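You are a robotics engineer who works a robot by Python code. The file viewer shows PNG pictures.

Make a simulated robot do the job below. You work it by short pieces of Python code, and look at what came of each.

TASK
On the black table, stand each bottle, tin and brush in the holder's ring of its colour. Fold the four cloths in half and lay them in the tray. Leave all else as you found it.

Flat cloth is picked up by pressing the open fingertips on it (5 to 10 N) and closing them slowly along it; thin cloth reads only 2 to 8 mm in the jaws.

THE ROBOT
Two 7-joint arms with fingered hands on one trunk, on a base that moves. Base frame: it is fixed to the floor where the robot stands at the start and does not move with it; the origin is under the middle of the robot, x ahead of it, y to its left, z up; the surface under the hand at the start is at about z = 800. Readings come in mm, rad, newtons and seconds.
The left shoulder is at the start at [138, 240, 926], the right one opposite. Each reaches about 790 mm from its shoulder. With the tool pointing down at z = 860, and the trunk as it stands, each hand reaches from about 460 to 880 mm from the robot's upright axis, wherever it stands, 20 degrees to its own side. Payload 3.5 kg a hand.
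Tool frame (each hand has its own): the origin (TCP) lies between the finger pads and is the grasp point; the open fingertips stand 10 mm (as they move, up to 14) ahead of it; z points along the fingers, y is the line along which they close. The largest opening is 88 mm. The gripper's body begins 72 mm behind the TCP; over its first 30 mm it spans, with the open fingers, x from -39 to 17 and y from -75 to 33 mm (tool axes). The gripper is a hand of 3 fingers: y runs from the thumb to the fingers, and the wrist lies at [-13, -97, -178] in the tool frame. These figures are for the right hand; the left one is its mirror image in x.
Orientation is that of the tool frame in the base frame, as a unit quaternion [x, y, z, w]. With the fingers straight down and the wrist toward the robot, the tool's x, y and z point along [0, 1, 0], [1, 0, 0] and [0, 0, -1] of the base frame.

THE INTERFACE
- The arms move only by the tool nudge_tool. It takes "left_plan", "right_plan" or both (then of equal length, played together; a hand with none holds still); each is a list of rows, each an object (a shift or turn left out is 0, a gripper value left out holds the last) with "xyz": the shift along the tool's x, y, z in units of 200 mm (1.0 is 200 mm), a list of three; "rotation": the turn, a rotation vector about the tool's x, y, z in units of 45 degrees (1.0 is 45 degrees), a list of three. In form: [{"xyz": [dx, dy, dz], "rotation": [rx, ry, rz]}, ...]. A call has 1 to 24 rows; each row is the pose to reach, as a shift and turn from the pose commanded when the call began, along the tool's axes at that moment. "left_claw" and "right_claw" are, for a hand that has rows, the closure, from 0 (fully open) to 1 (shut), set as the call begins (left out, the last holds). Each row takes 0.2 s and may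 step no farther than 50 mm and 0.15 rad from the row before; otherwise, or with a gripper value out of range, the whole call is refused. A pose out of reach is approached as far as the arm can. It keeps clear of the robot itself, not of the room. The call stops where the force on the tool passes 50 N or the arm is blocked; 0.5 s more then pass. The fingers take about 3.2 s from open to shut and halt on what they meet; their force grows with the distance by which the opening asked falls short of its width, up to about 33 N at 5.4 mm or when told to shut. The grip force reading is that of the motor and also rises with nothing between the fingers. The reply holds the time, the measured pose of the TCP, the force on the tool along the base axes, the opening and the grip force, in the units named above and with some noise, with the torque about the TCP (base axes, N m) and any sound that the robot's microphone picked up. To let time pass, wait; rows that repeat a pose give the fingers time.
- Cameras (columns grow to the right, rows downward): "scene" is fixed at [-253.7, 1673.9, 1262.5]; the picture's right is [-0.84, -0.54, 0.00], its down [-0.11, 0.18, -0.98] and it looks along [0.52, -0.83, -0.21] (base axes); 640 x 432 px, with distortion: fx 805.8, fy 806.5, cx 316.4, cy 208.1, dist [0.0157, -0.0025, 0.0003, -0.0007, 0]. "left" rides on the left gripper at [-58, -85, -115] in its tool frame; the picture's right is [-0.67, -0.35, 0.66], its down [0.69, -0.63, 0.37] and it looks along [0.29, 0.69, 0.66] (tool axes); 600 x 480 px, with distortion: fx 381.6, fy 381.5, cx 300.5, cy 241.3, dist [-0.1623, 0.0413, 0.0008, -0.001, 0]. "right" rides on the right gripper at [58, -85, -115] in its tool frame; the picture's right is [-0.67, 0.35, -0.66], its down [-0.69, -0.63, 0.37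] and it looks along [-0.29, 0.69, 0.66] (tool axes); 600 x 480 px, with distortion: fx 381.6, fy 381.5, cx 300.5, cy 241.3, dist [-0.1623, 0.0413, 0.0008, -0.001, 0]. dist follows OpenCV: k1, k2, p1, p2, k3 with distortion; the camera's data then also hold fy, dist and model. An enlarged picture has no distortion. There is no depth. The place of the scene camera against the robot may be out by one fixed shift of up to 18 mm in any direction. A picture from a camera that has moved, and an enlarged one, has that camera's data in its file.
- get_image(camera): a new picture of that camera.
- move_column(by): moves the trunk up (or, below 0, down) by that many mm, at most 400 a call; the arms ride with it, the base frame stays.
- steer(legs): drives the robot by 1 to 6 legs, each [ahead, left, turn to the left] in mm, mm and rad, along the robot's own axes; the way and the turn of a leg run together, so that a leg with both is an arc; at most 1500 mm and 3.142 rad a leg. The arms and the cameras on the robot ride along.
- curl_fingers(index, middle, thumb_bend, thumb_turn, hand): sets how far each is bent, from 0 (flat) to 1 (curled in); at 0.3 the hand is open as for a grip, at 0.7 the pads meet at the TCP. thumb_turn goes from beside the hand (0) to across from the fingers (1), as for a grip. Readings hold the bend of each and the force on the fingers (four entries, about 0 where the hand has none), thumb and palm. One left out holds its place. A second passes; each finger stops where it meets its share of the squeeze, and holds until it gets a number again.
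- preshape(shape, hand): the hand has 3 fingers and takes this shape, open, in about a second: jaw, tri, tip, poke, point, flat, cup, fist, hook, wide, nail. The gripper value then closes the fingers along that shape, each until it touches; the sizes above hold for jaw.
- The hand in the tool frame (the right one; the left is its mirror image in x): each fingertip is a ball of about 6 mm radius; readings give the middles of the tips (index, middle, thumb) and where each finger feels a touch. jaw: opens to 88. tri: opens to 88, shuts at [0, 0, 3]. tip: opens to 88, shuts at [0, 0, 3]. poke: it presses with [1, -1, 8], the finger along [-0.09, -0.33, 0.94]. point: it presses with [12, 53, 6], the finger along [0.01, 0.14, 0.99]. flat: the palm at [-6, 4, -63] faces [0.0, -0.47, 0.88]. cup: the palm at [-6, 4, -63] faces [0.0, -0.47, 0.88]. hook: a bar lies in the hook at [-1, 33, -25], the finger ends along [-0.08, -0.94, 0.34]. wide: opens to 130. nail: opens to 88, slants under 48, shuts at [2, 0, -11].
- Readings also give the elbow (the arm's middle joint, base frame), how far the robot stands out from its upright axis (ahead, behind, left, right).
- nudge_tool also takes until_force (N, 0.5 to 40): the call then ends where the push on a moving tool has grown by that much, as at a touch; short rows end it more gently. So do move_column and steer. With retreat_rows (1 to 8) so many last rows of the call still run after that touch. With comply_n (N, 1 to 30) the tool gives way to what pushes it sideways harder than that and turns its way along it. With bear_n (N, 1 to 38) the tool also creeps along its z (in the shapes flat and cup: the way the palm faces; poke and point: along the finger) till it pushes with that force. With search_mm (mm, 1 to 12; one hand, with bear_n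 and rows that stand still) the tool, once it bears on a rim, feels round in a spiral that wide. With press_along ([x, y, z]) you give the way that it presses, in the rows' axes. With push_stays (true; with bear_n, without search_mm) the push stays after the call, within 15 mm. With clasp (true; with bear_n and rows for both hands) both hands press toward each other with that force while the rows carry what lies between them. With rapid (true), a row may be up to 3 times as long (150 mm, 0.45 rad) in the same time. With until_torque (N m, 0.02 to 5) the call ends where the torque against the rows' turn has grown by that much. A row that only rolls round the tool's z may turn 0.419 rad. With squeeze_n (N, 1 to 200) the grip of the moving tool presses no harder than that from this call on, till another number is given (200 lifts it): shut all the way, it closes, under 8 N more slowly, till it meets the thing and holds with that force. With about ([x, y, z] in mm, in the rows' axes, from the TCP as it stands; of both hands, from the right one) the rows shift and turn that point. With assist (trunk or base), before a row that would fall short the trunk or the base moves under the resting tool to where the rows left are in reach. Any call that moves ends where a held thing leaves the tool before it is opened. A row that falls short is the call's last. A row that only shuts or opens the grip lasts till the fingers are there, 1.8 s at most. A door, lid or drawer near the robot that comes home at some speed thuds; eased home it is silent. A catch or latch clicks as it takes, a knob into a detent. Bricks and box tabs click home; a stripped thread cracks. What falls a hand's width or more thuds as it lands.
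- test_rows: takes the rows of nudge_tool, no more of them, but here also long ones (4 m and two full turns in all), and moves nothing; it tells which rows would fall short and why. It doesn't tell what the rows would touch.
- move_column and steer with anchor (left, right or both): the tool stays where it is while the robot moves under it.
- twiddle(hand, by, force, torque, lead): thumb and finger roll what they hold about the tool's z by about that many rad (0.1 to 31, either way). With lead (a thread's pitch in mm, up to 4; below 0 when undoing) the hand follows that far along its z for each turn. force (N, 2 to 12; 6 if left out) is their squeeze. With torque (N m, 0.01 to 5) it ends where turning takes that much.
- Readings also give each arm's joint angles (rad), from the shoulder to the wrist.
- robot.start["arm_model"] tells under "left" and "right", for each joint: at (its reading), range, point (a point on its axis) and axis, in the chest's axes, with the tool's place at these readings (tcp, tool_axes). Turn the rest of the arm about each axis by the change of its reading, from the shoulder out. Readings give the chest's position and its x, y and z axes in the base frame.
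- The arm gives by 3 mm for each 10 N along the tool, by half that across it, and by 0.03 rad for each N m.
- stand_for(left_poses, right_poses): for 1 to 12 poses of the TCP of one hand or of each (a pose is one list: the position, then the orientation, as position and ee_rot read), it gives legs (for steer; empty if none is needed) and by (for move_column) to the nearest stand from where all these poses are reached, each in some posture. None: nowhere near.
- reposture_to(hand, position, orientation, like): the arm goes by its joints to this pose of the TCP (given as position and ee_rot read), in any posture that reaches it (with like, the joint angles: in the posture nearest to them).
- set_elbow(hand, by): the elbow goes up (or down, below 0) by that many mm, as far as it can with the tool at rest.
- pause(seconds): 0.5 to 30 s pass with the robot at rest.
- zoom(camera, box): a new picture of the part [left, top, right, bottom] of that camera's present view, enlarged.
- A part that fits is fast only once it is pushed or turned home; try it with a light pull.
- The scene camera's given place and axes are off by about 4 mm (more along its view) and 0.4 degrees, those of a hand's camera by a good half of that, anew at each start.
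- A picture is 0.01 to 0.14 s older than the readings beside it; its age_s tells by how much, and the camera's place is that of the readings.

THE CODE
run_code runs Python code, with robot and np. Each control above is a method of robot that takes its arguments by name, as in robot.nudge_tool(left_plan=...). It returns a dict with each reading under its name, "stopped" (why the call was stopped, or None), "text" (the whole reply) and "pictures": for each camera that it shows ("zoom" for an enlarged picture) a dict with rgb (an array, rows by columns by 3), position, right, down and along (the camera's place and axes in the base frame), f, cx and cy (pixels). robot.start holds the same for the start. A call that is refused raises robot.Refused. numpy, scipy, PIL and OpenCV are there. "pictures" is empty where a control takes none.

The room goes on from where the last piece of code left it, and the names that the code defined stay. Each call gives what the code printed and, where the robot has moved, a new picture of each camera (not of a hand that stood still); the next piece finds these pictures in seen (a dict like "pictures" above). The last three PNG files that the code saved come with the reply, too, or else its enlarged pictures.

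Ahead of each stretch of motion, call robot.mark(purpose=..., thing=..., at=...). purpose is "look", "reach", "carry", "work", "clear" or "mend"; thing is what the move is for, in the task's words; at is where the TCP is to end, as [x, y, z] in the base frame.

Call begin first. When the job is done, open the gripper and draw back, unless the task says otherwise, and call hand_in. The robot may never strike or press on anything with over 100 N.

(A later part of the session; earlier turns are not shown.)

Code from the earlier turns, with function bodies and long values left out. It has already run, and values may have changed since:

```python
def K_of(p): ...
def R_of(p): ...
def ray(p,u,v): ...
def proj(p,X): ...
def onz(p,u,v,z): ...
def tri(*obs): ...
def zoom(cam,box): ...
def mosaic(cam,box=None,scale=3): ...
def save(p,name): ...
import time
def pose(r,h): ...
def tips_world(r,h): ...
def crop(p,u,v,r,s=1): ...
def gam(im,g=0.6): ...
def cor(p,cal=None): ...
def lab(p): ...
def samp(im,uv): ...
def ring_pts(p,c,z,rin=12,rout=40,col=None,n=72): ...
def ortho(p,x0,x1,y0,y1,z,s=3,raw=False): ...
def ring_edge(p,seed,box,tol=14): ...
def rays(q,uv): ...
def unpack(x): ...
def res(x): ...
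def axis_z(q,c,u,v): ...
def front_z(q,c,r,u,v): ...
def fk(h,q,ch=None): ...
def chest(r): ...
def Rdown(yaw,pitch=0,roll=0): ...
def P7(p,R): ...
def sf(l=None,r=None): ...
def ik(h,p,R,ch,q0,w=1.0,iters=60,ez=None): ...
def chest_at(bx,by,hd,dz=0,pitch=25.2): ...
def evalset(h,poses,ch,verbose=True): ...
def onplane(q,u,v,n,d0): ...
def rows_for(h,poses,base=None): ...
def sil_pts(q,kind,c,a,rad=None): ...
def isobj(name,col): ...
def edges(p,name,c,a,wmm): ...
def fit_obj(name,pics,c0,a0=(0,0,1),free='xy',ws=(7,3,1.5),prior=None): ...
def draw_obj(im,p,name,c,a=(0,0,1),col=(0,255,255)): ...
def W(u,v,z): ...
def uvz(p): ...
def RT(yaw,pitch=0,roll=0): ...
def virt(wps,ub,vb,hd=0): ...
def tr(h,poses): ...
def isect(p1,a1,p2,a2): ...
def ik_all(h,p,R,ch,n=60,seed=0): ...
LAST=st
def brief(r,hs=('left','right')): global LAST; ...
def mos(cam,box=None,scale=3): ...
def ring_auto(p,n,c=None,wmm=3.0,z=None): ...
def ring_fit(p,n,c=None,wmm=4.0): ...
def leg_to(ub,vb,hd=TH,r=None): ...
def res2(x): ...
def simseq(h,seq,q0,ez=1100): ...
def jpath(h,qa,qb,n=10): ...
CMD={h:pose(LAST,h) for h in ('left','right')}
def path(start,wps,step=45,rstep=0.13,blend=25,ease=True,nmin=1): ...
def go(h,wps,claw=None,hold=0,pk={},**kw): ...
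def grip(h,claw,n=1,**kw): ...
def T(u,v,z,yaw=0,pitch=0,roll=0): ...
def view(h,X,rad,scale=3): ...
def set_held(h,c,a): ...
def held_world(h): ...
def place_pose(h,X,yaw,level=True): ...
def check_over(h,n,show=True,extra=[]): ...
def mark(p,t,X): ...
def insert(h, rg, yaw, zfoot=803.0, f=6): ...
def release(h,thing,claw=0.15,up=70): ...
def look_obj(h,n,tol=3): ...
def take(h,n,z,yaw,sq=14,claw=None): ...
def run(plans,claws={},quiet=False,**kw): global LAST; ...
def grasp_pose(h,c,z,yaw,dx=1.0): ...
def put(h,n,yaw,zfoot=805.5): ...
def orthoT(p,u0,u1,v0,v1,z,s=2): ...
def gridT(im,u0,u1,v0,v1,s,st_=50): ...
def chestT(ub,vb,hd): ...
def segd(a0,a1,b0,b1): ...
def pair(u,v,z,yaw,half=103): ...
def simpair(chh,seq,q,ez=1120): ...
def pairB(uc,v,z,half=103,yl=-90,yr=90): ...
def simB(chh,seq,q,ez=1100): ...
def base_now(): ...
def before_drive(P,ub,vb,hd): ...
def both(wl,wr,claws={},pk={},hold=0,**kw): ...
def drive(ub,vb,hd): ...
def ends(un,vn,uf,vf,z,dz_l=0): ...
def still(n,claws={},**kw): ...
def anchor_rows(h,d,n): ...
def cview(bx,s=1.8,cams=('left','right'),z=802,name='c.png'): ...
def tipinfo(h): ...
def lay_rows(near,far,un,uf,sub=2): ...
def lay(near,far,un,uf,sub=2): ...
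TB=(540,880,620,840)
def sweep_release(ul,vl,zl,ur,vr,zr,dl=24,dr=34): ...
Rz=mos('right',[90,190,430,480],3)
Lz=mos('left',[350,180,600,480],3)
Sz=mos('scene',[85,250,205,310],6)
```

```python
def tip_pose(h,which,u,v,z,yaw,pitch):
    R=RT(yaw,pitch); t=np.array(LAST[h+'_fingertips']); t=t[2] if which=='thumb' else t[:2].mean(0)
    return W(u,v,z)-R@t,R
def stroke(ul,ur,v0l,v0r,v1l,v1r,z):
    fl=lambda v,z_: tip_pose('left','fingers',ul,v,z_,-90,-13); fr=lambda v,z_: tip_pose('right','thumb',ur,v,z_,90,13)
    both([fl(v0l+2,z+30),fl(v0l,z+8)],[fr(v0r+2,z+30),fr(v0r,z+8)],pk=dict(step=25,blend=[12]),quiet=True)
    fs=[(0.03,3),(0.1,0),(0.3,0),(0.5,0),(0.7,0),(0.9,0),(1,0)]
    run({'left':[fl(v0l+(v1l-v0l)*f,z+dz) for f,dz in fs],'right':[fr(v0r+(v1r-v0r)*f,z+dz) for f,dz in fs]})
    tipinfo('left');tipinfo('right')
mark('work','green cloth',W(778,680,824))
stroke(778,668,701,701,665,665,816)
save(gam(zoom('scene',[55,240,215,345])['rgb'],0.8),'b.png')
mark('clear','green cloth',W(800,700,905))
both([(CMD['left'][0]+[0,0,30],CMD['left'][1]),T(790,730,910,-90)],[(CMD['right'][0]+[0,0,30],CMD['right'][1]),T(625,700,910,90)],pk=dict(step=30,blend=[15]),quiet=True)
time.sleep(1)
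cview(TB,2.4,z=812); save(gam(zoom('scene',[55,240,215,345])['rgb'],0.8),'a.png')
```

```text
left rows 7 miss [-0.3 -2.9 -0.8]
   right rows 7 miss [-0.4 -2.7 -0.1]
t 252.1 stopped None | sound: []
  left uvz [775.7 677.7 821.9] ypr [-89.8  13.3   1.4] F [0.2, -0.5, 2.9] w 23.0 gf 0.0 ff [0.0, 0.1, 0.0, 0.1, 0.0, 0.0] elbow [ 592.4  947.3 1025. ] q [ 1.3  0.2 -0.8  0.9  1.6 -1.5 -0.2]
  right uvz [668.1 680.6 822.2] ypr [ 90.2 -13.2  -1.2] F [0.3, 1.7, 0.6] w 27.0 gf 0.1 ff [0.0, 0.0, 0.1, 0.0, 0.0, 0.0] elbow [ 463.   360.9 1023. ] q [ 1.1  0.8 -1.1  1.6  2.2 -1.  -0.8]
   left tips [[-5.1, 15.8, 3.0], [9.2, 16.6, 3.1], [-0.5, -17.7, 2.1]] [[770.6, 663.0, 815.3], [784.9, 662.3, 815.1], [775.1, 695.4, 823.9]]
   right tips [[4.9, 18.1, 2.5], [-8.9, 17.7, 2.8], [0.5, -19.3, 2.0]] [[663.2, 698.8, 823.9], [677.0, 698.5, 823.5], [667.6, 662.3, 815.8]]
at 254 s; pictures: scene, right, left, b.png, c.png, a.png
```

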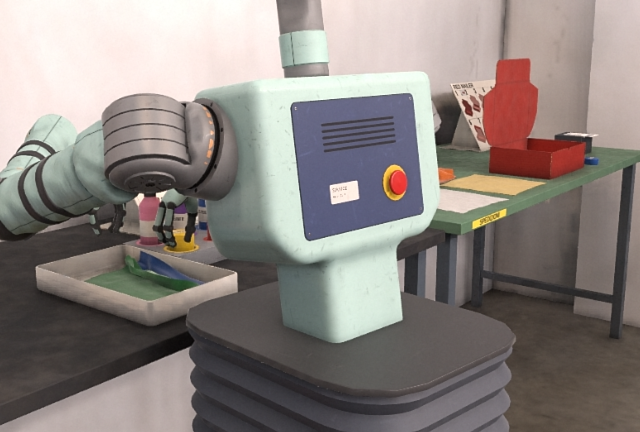

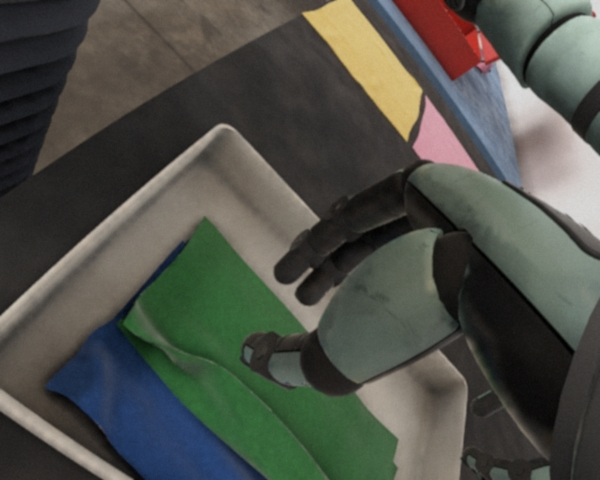

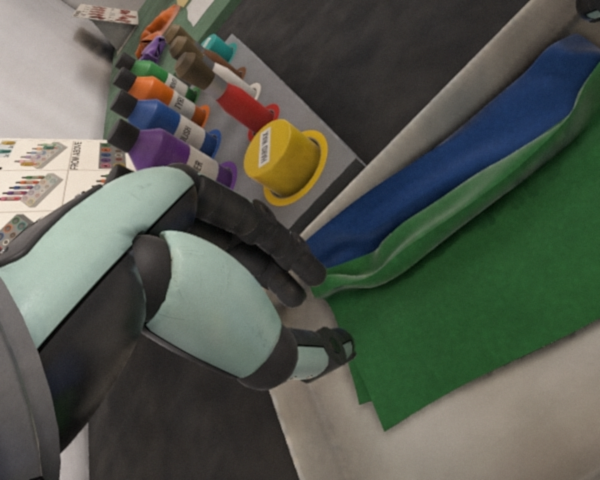

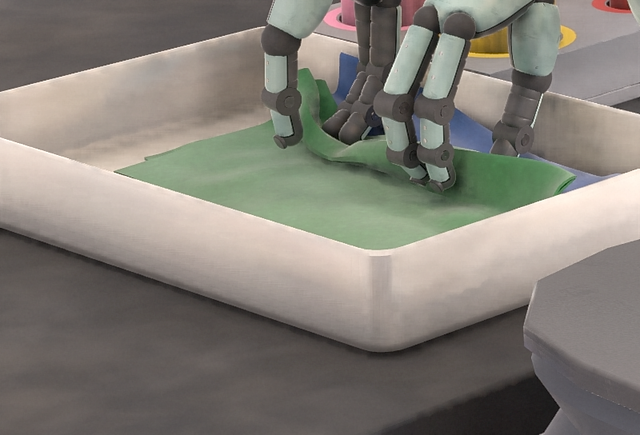

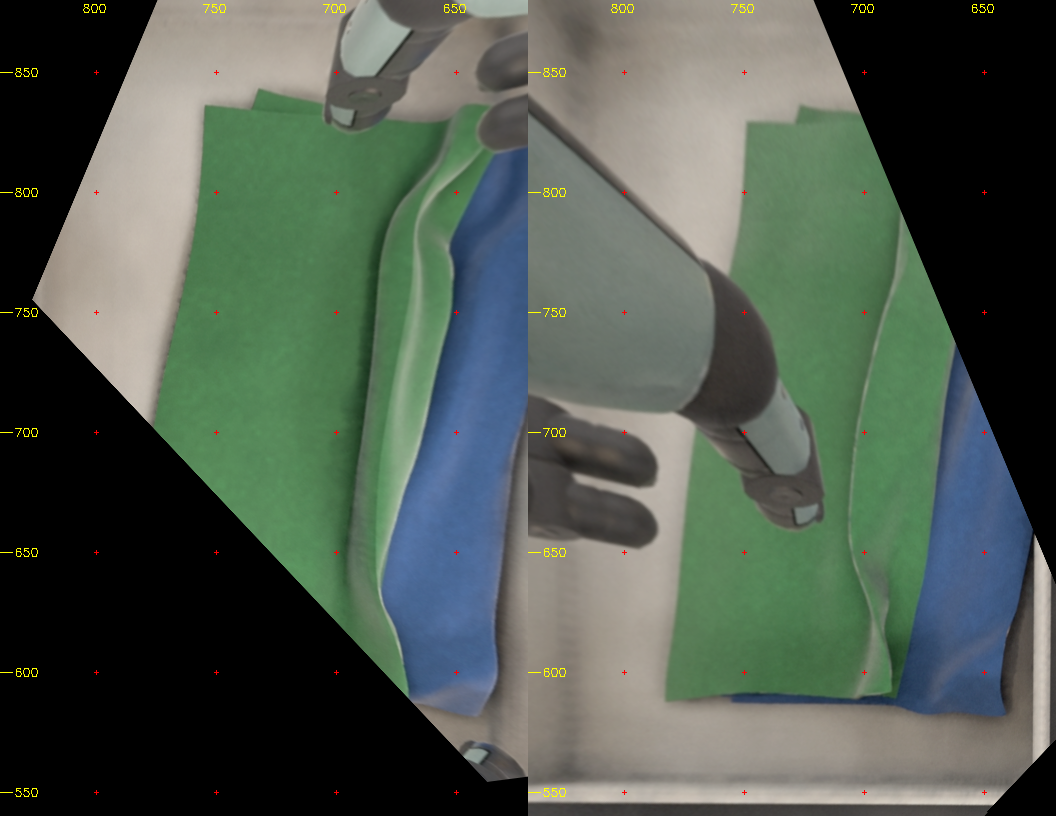

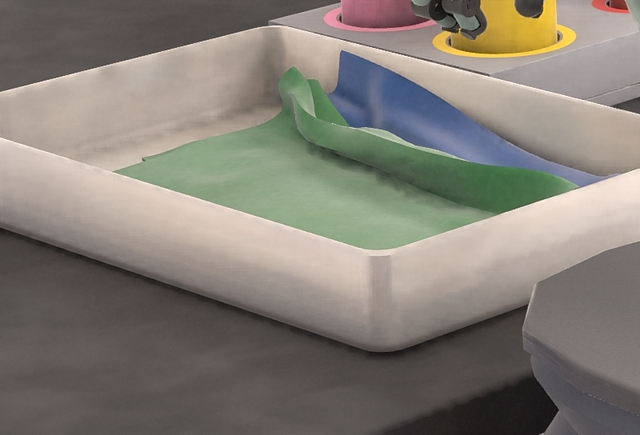

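```python
mark('mend','blue and green cloths',W(785,760,823))
fl=lambda u,v,z_,pt=-13: tip_pose('left','fingers',u,v,z_,-90,pt)
go('left',[fl(788,700,850),fl(788,699,822)],pk=dict(step=25,blend=[12]),quiet=True)
run({'left':[fl(788,699,817),fl(788,700,815.5)]+[fl(788,700+46*f,815.5) for f in (0.15,0.35,0.55,0.75,0.92,1)]}); tipinfo('left')
save(gam(zoom('scene',[55,240,215,345])['rgb'],0.8),'a.png')
cview(TB,2.4,z=812);
```

```text
left rows 8 miss [-0.1 -1.9 -0.2]
t 256.9 stopped None | sound: []
  left uvz [785.6 759.9 822. ] ypr [-89.8  13.2   1.5] F [-1.6, -2.3, 2.2] w 22.2 gf 0.0 ff [0.0, 0.0, 0.0, 0.0, 0.0, 0.0] elbow [ 593.2 1020.8 1009. ] q [ 1.2  0.4 -0.8  1.1  1.7 -1.6 -0.2]
   left tips [[-4.6, 17.2, 2.9], [9.2, 16.6, 3.1], [-0.5, -17.7, 2.1]] [[781.0, 743.8, 815.2], [794.8, 744.4, 815.2], [785.1, 777.6, 824.0]]
at 257 s; pictures: scene, left, a.png, c.png
```

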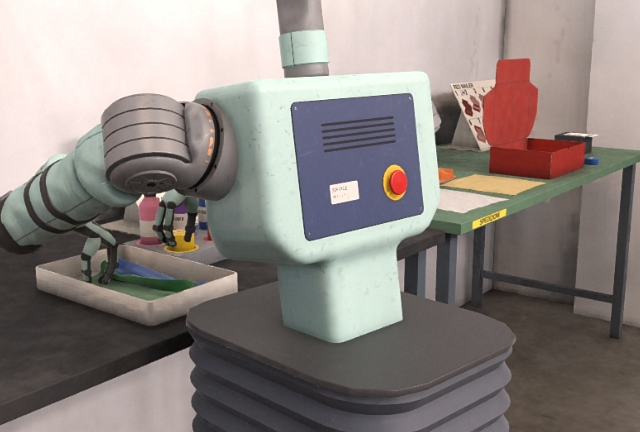

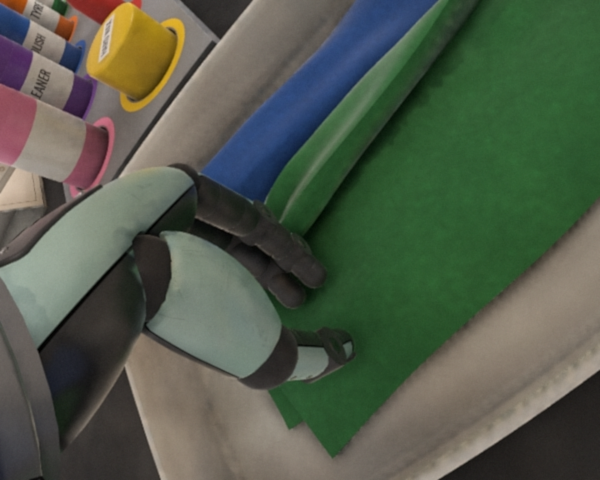

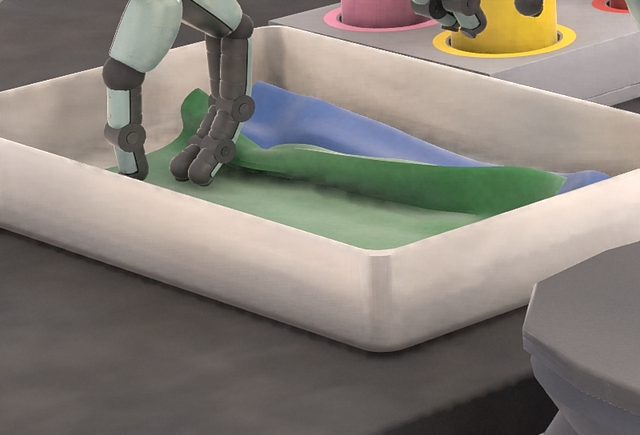

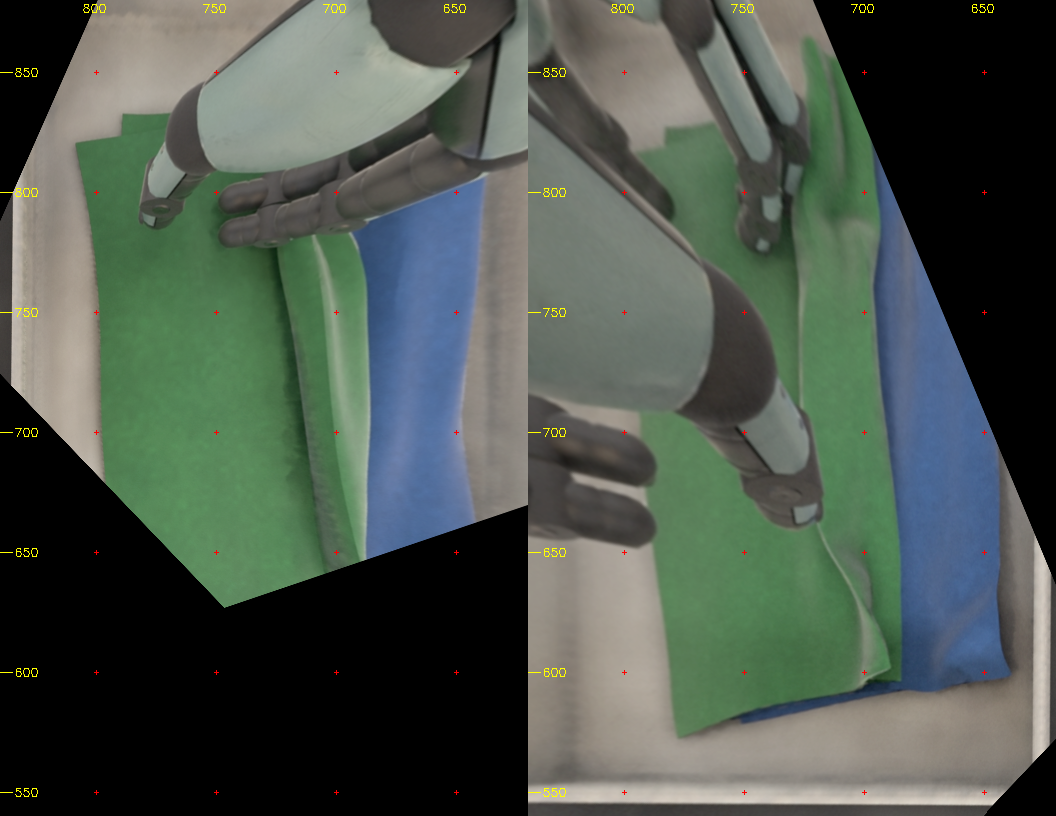

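```python
zoom('scene',[55,240,215,345])
print(tipinfo('left'))
```

```text
   left tips [[-4.6, 17.2, 2.9], [9.2, 16.6, 3.1], [-0.5, -17.7, 2.1]] [[781.0, 743.8, 815.2], [794.8, 744.4, 815.2], [785.1, 777.6, 824.0]]
None
at 257 s; pictures: 825_zoom.png
```

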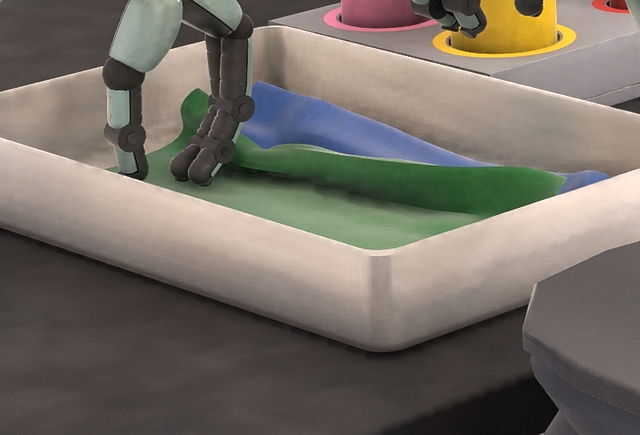

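```python
ps=cview(TB,2.2,z=815)
save(np.hstack([gam(p['rgb'],0.7) for p in ps]),'d.png')
print(uvz(CMD['left'][0]),uvz(CMD['right'][0]))
```

```text
[785.7 761.8 822.2] [625. 700. 910.]
at 257 s; pictures: c.png
```

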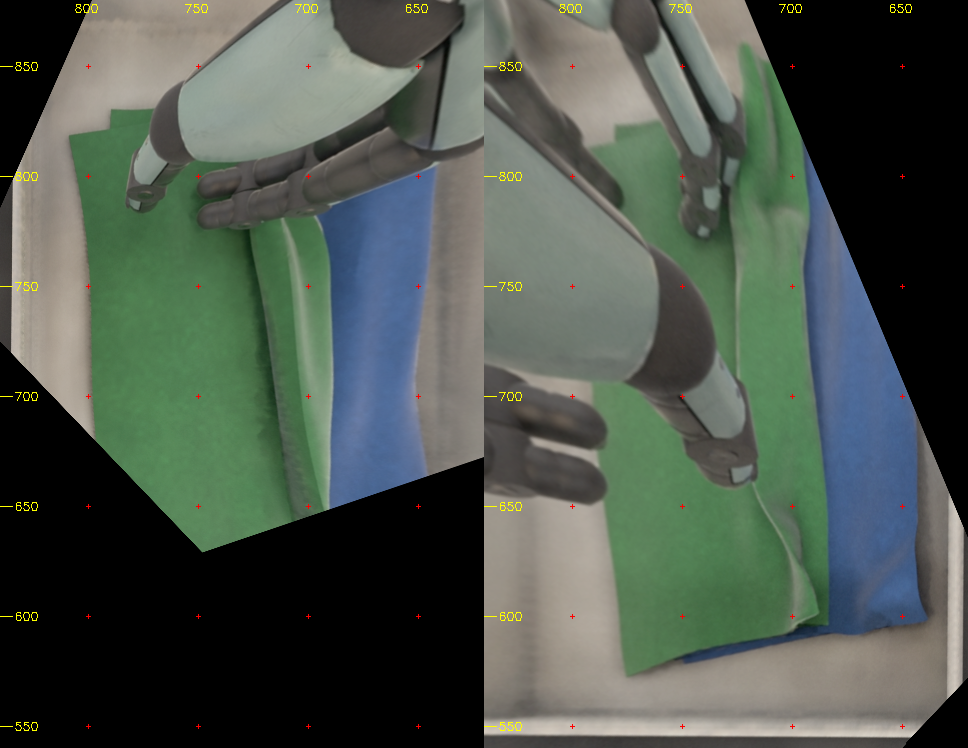

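```python
print(LAST['left_force'] if 'left_force' in LAST else [k for k in LAST if 'force' in k])
fr=lambda u,v,z_: tip_pose('right','thumb',u,v,z_,90,13)
wps=[fr(708,752,850),fr(712,748,821),fr(712,715,821),fr(712,694,819.5),fr(712,684,818)]
ps=path(CMD['right'],wps,step=22,blend=[15,6,0,0])
print(len(ps),tr('right',ps))
```

```text
['left_wrist_force', 'left_gripper_force', 'left_finger forces', 'right_wrist_force', 'right_gripper_force', 'right_finger forces']
11 every row is in reach
at 257 s; pictures: scene
```

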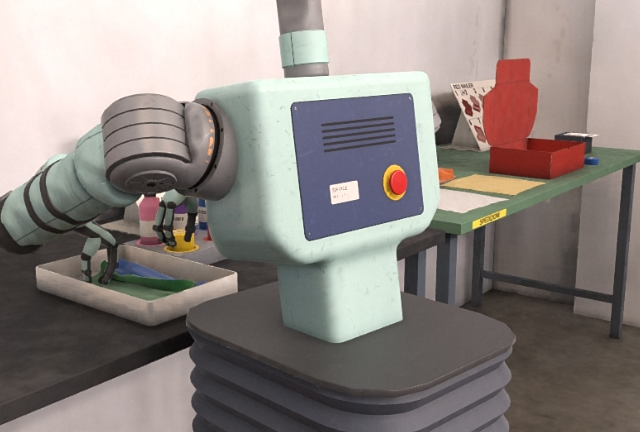

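```python
print(LAST['left_wrist_force'],LAST['left_finger forces'])
mark('mend','green cloth',ps[-1][0])
run({'right':ps})
tipinfo('right'); print(LAST['right_finger forces'])
p_=cview(TB,2.2,z=815)
save(gam(mos('scene',[55,240,215,345],5)['rgb'],0.7),'d.png')
```

```text
[-1.6, -2.3, 2.2] [0.0, 0.0, 0.0, 0.0, 0.0, 0.0]
   right rows 11 miss [-0.1 -2.9 -0.2]
t 259.5 stopped None | sound: []
  right uvz [712.4 699.5 824.1] ypr [ 89.9 -13.2  -1.3] F [0.8, 1.3, 0.3] w 27.0 gf 0.1 ff [0.1, 0.0, 0.0, 0.0, 0.1, 0.1] elbow [ 490.3  399.8 1022. ] q [ 1.1  0.7 -1.1  1.3  2.3 -1.1 -0.8]
   right tips [[4.9, 18.1, 2.5], [-8.9, 17.7, 2.8], [0.5, -19.3, 2.0]] [[707.6, 717.7, 825.8], [721.4, 717.3, 825.4], [711.9, 681.1, 817.7]]
[0.1, 0.0, 0.0, 0.0, 0.1, 0.1]
at 260 s; pictures: scene, right, c.png, d.png
```

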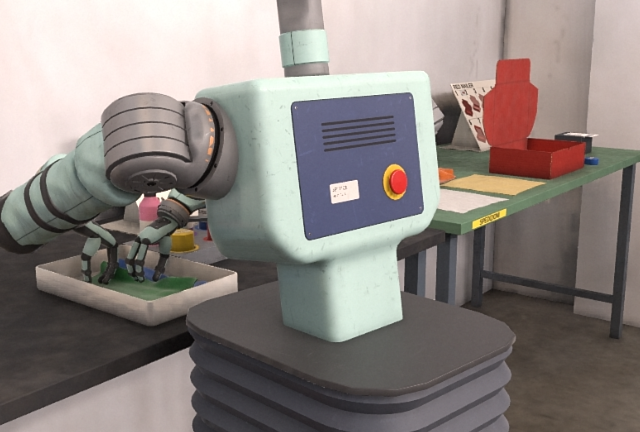

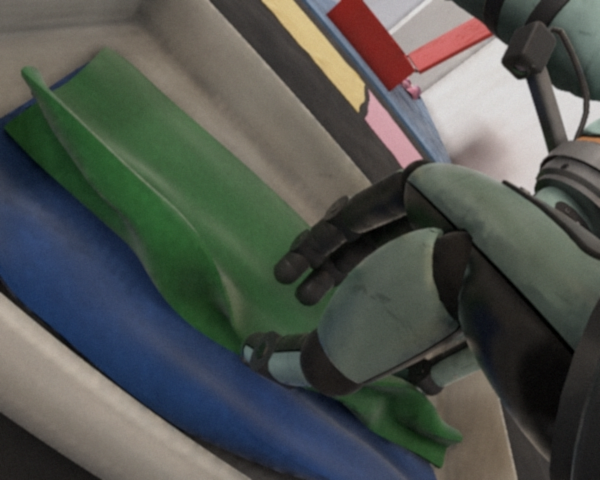

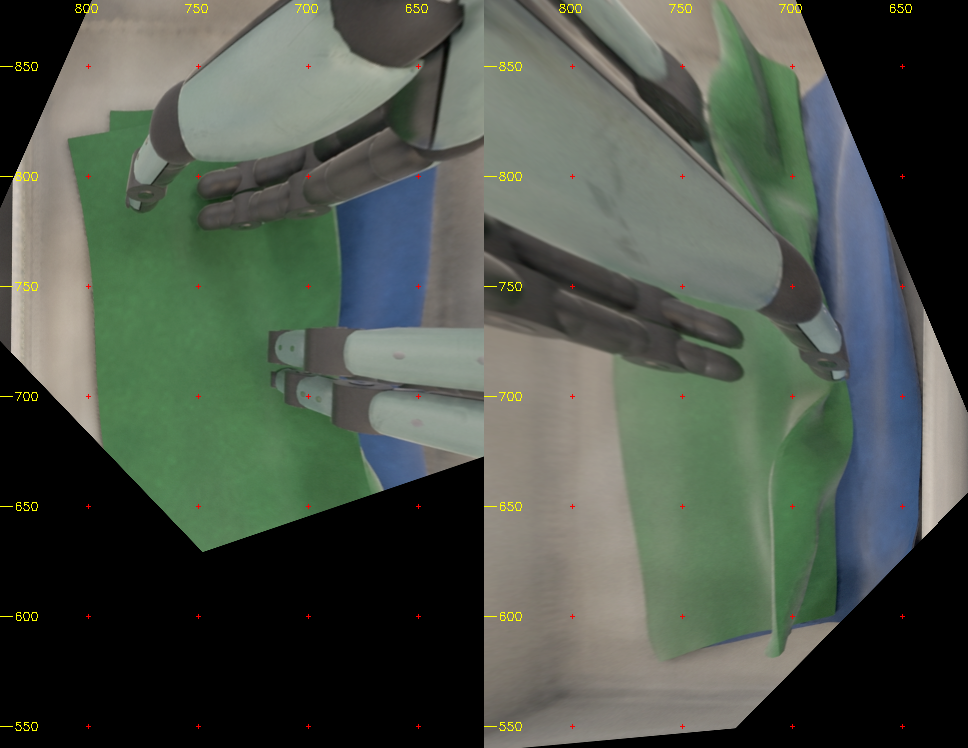

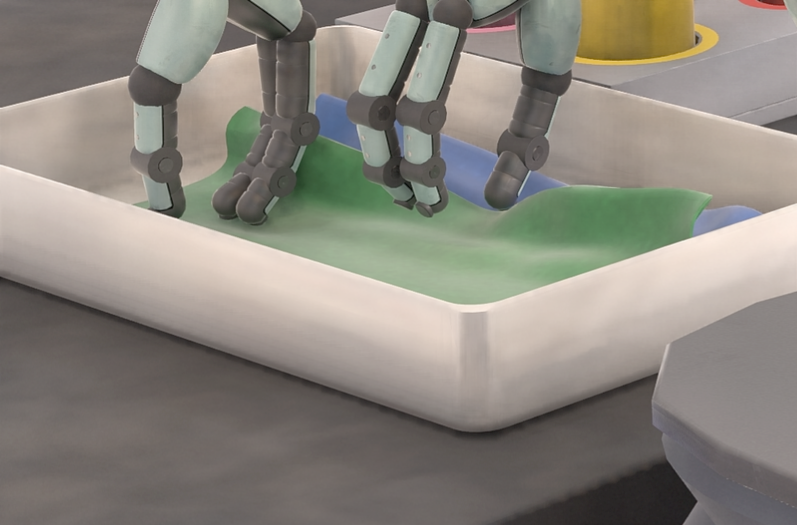

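```python
fl=lambda u,v,z_: tip_pose('left','fingers',u,v,z_,-90,-13)
wps=[fl(792,746,823),fl(800,722,822),fl(802,696,820),fl(802,684,818)]
ps=path(CMD['left'],wps,step=20,blend=[3,0,0])
t_=tr('left',ps); print(len(ps),t_); assert 'every row' in t_
mark('mend','green cloth',ps[-1][0])
run({'left':ps})
tipinfo('left'); print(LAST['left_finger forces'])
p_=cview(TB,2.2,z=815)
save(gam(mos('scene',[55,240,215,345],5)['rgb'],0.7),'d.png')
```

```text
5 every row is in reach
   left rows 5 miss [-0.2 -3.  -1. ]
t 261.0 stopped None | sound: []
  left uvz [800.  696.5 823.4] ypr [-89.8  13.2   1.5] F [-1.0, -0.7, 2.2] w 22.4 gf 0.0 ff [0.0, 0.0, 0.0, 0.1, 0.0, 0.1] elbow [ 595.7  944.6 1034. ] q [ 1.3  0.2 -0.8  0.8  1.7 -1.5 -0.3]
   left tips [[-4.4, 17.1, 3.0], [9.2, 16.6, 3.1], [-0.5, -17.7, 2.1]] [[795.6, 680.5, 816.6], [809.2, 681.0, 816.6], [799.4, 714.2, 825.4]]
[0.0, 0.0, 0.0, 0.1, 0.0, 0.1]
at 261 s; pictures: scene, left, c.png, d.png
```

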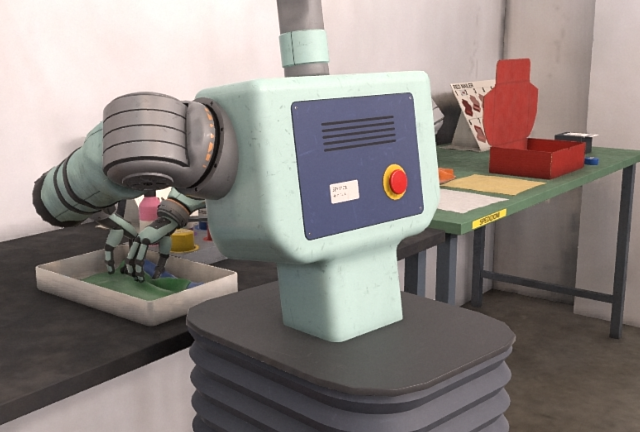

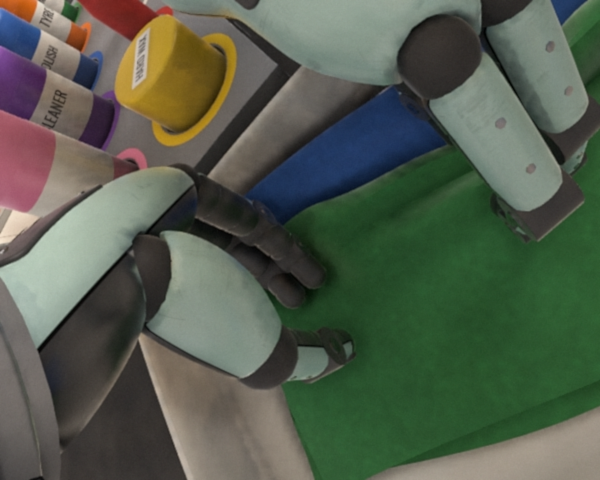

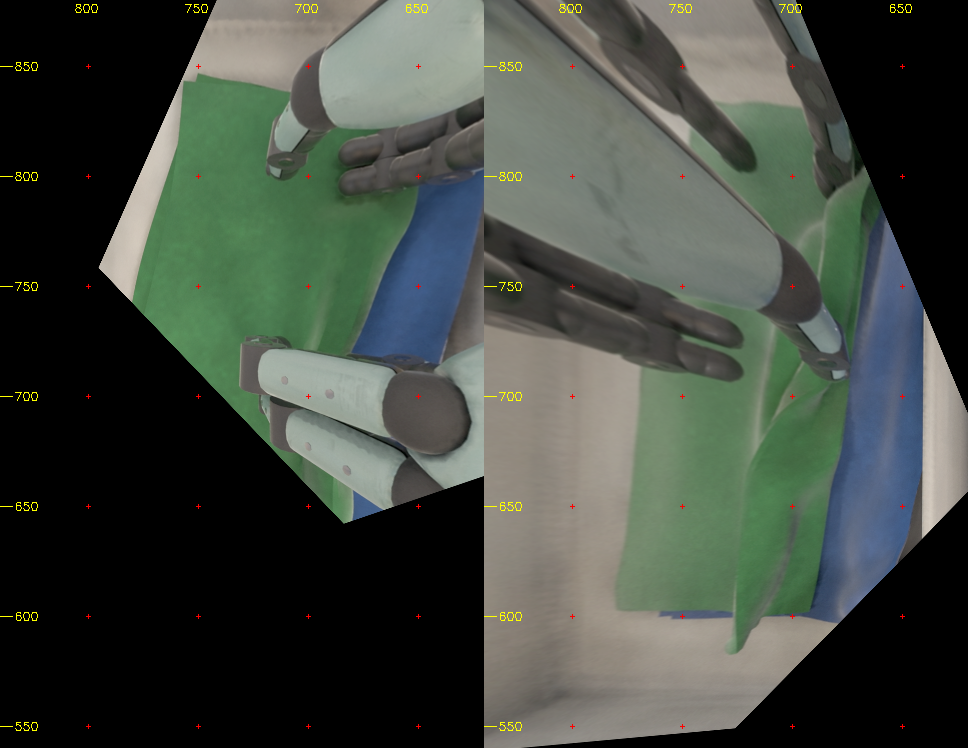

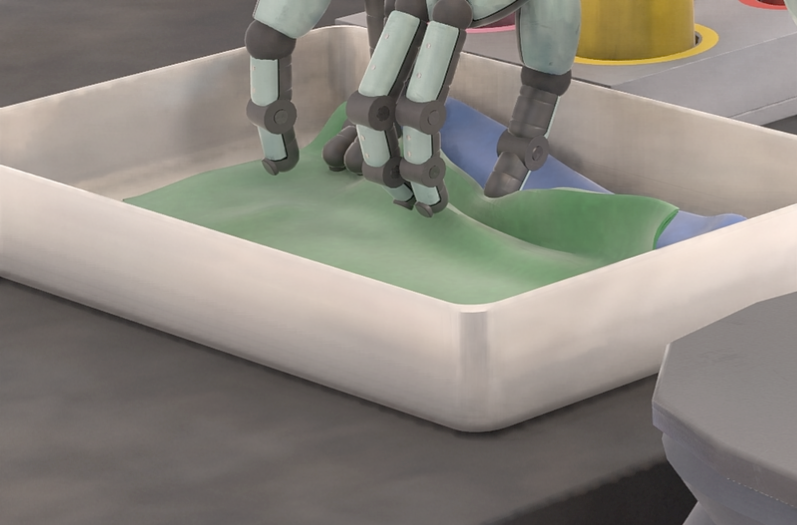

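```python
ps=[fl(802,682,815.5),fl(802,683,815),fl(801,690,815),fl(800,698,815),fl(799,705,815),fl(798,709,815),fl(798,709,817),fl(798,710,826),fl(796,714,850),fl(793,722,880),fl(790,730,900)]
r0=CMD['right']
pr=[r0]*6+[(r0[0]+W(0,dv,dz)-W(0,0,0),r0[1]) for dv,dz in [(0,2),(0,10)]]+[T(700,706,860,90,8),T(680,712,888,90,3),T(660,716,905,90,0)]
print(uvz(r0[0]),np.round(r0[1],2).tolist(),np.round(RT(90,13),2).tolist())
t_=robot.test_rows(left_plan=rows_for('left',ps),right_plan=rows_for('right',pr))['text'].split('\n')[0]; print(t_); assert 'every row' in t_
mark('mend','green cloth',ps[-1][0])
run({'left':ps,'right':pr})
p_=cview(TB,2.2,z=812)
save(gam(mos('scene',[55,240,215,345],5)['rgb'],0.7),'d.png')
```

```text
[712.5 702.4 824.3] [[-1.0, 0.1, 0.02], [0.1, 0.97, 0.22], [0.0, 0.22, -0.97]] [[-1.0, 0.1, 0.02], [0.1, 0.97, 0.22], [0.0, 0.22, -0.97]]
every row is in reach
   left rows 11 miss [ 0.1 -2.3 -1.1]
   right rows 11 miss [ 0.1 -2.5 -0.3]
t 263.8 stopped None | sound: []
  left uvz [787.7 743.4 905.7] ypr [-89.8  13.2   1.5] F [-1.3, -2.4, 1.7] w 23.0 gf 0.2 ff [0.0, 0.1, 0.0, 0.0, 0.0, 0.1] elbow [ 612.  1013.6 1055. ] q [ 1.3  0.5 -0.8  1.2  1.9 -1.7 -0.1]
  right uvz [660.1 713.5 904.7] ypr [89.8 -0.1  0.1] F [2.1, 1.5, 0.4] w 27.0 gf 0.1 ff [0.0, 0.0, 0.0, 0.0, 0.1, 0.0] elbow [ 506.3  380.2 1104. ] q [ 1.4  0.8 -1.2  1.7  2.1 -1.1 -0.3]
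at 264 s; pictures: scene, right, left, c.png, d.png
```

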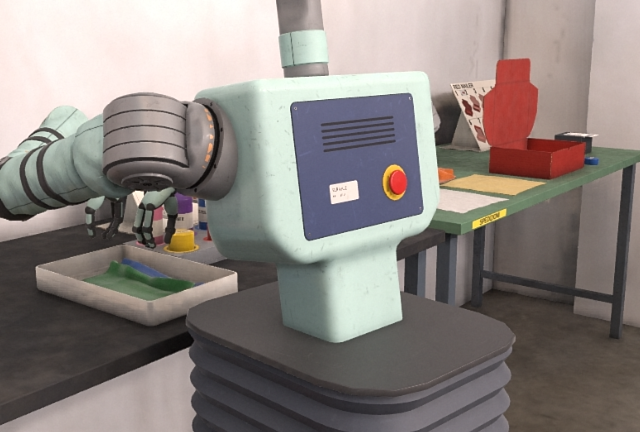

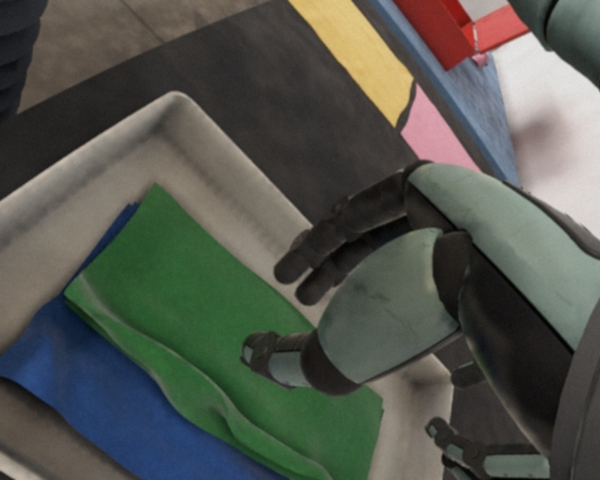

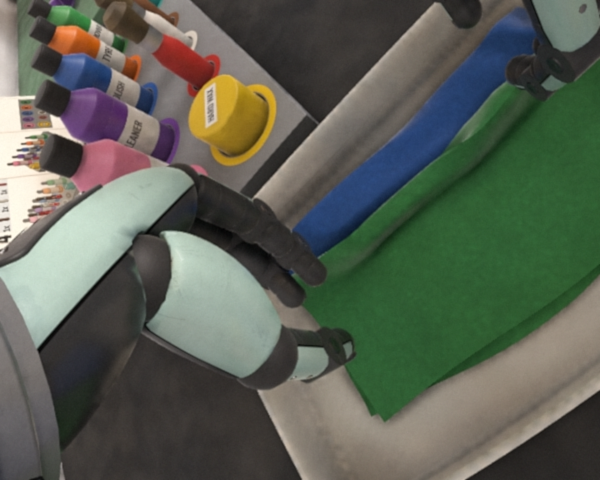

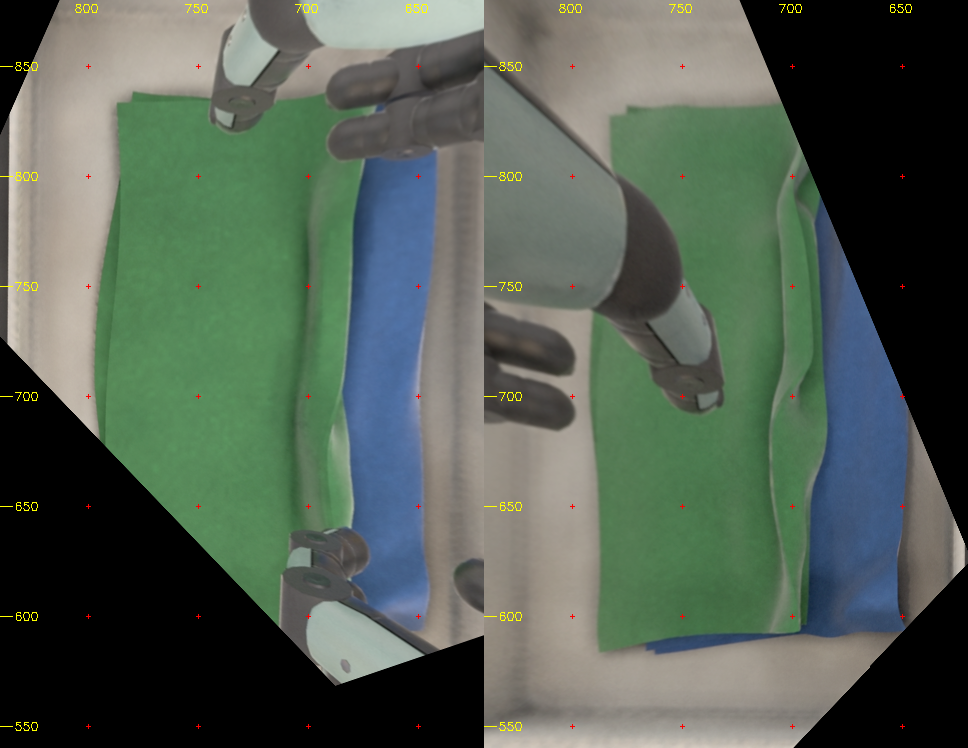

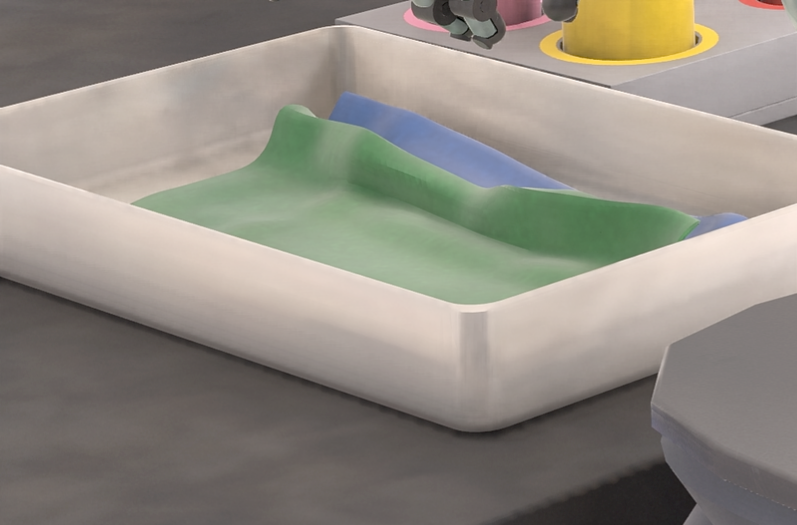

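```python
for st in [(222,1130,0),(222,1180,0),(222,1230,0),(222,1270,0),(222,1310,0)]:
    res=[]
    for z in (812,978):
        L=before_drive(T(723,1304,z,-90,0.6),*st); R_=before_drive(T(526,1305,z,90,0.3),*st)
        t_=robot.test_rows(left_plan=rows_for('left',[L]),right_plan=rows_for('right',[R_]))['text'].split('\n')[0][:230]
        res.append(t_)
    print(st,res)
print(LAST['stands out'])
```

```text
(222, 1130, 0) ['every row is in reach', 'every row is in reach']
(222, 1180, 0) ['every row is in reach', 'every row is in reach']
(222, 1230, 0) ['every row is in reach', 'every row is in reach']
(222, 1270, 0) ['every row is in reach', 'every row is in reach']
(222, 1310, 0) ['every row is in reach', 'every row is in reach']
[630.0, 260.0, 360.0, 420.0]
at 264 s; pictures: scene
```

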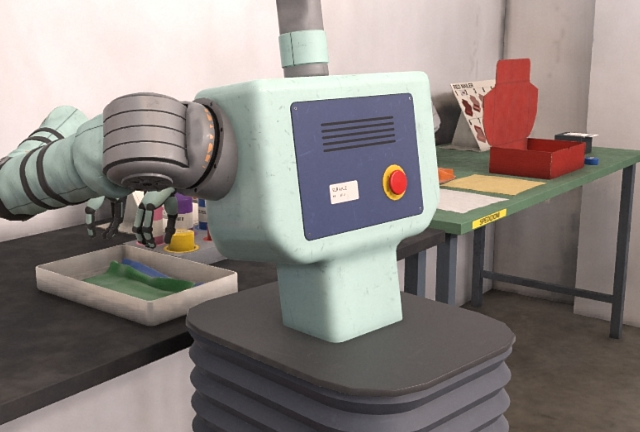

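```python
pA=mos('right',[250,0,600,280],3); save(gam(pA['rgb'],0.8),'d.png')
print(uvz(pA['position']))
```

```text
[ 601.5  628.6 1019.5]
at 264 s; pictures: d.png
```

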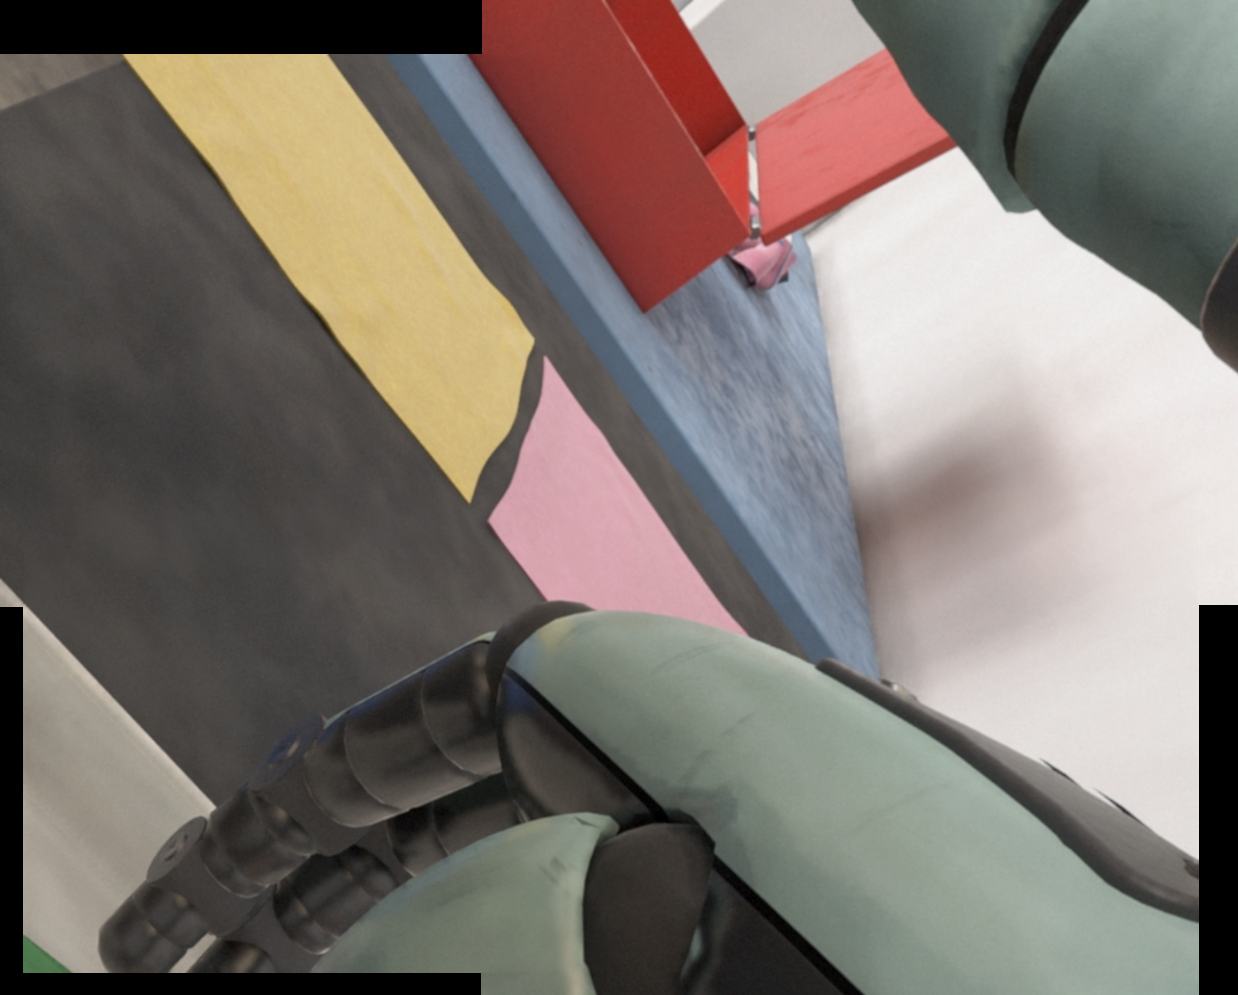

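```python
for z in (802,820,835,850):
    X=onz(pA,645,312,z); v=uvz(X)[1]
    o,d=ray(pA,750,232); 
    def atv(px,py):
        o,d=ray(pA,px,py); uo=uvz(o); ud=uvz(o+d*1000)-uo; return (uo+ud*(v-uo[1])/ud[1]).round(0)
    print(z,uvz(X),'top',atv(750,232),'lid',atv(955,150),'front top',atv(602,0),'front bottom',atv(468,55))
print('black edge',uvz(onz(pA,575,345,802)),uvz(onz(pA,390,58,802)),uvz(onz(pA,790,640,802)))
```

```text
802 [ 838.9 1754.1  802. ] top [ 837. 1754.  896.] lid [ 879. 1754. 1029.] front top [ 626. 1754.  895.] front bottom [ 585. 1754.  801.]
820 [ 819.2 1661.   820. ] top [ 818. 1661.  906.] lid [ 856. 1661. 1028.] front top [ 624. 1661.  905.] front bottom [ 586. 1661.  819.]
835 [ 802.9 1583.4  835. ] top [ 801. 1583.  914.] lid [ 837. 1583. 1027.] front top [ 622. 1583.  914.] front bottom [ 587. 1583.  834.]
850 [ 786.5 1505.7  850. ] top [ 785. 1506.  923.] lid [ 818. 1506. 1027.] front top [ 621. 1506.  922.] front bottom [ 589. 1506.  849.]
black edge [ 776.9 1511.   802. ] [ 553.7 1548.8  802. ] [1068.8 1524.1  802. ]
at 264 s; pictures: none, as the robot has not moved
```

```python
YS=(222,1170,0)
mark('reach','yellow cloth',W(723,1304,812))
drive(*YS)
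both([T(723,1304,850,-90,0.6)],[T(527,1305,850,90,0.3)],claws={'left':0.40,'right':0.40},hold=1)
YB=(470,800,1160,1450)
p_=cview(YB,2.0)
```

```text
t 266.4 stopped None | sound: []
  left uvz [ 795.1 1204.3  906.3] ypr [-81.1  13.2   1.6] F [0.0, -0.4, 1.8] w 23.0 gf 0.0 ff [0.0, 0.0, 0.1, 0.0, 0.1, 0.1] elbow [ 581.5 1447.7 1055. ] q [ 1.3  0.5 -0.8  1.2  1.9 -1.7 -0.1]
  right uvz [ 674.  1155.3  904.4] ypr [98.3 -0.4  0.1] F [0.4, 2.0, 0.9] w 27.0 gf 0.0 ff [0.0, 0.0, 0.0, 0.0, 0.1, 0.1] elbow [ 571.2  804.6 1104. ] q [ 1.4  0.8 -1.2  1.7  2.1 -1.1 -0.3]
base [ 220.7 1165.2    0. ] 0.6725629618749203
   left rows 8 miss [-0.2  0.9 -0.3]
   right rows 8 miss [-0.5  1.4 -0.3]
t 269.0 stopped None | sound: []
  left uvz [ 722.8 1304.9  849.7] ypr [-90.1  -0.7  -0. ] F [1.0, -1.3, 1.0] w 51.5 gf 0.0 ff [0.0, 0.1, 0.0, 0.1, 0.0, 0.1] elbow [ 497.8 1563.   984. ] q [ 0.9  0.7 -0.6  1.6  2.  -1.6 -0.4]
  right uvz [ 526.5 1306.4  849.7] ypr [90.  -0.2 -0.1] F [1.3, 1.1, 0.3] w 50.2 gf 0.1 ff [0.1, 0.1, 0.1, 0.1, 0.1, 0.0] elbow [ 589.3  927.9 1061. ] q [ 1.4  0.4 -1.4  1.9  1.3 -1.   0.7]
at 269 s; pictures: scene, right, left, c.png
```

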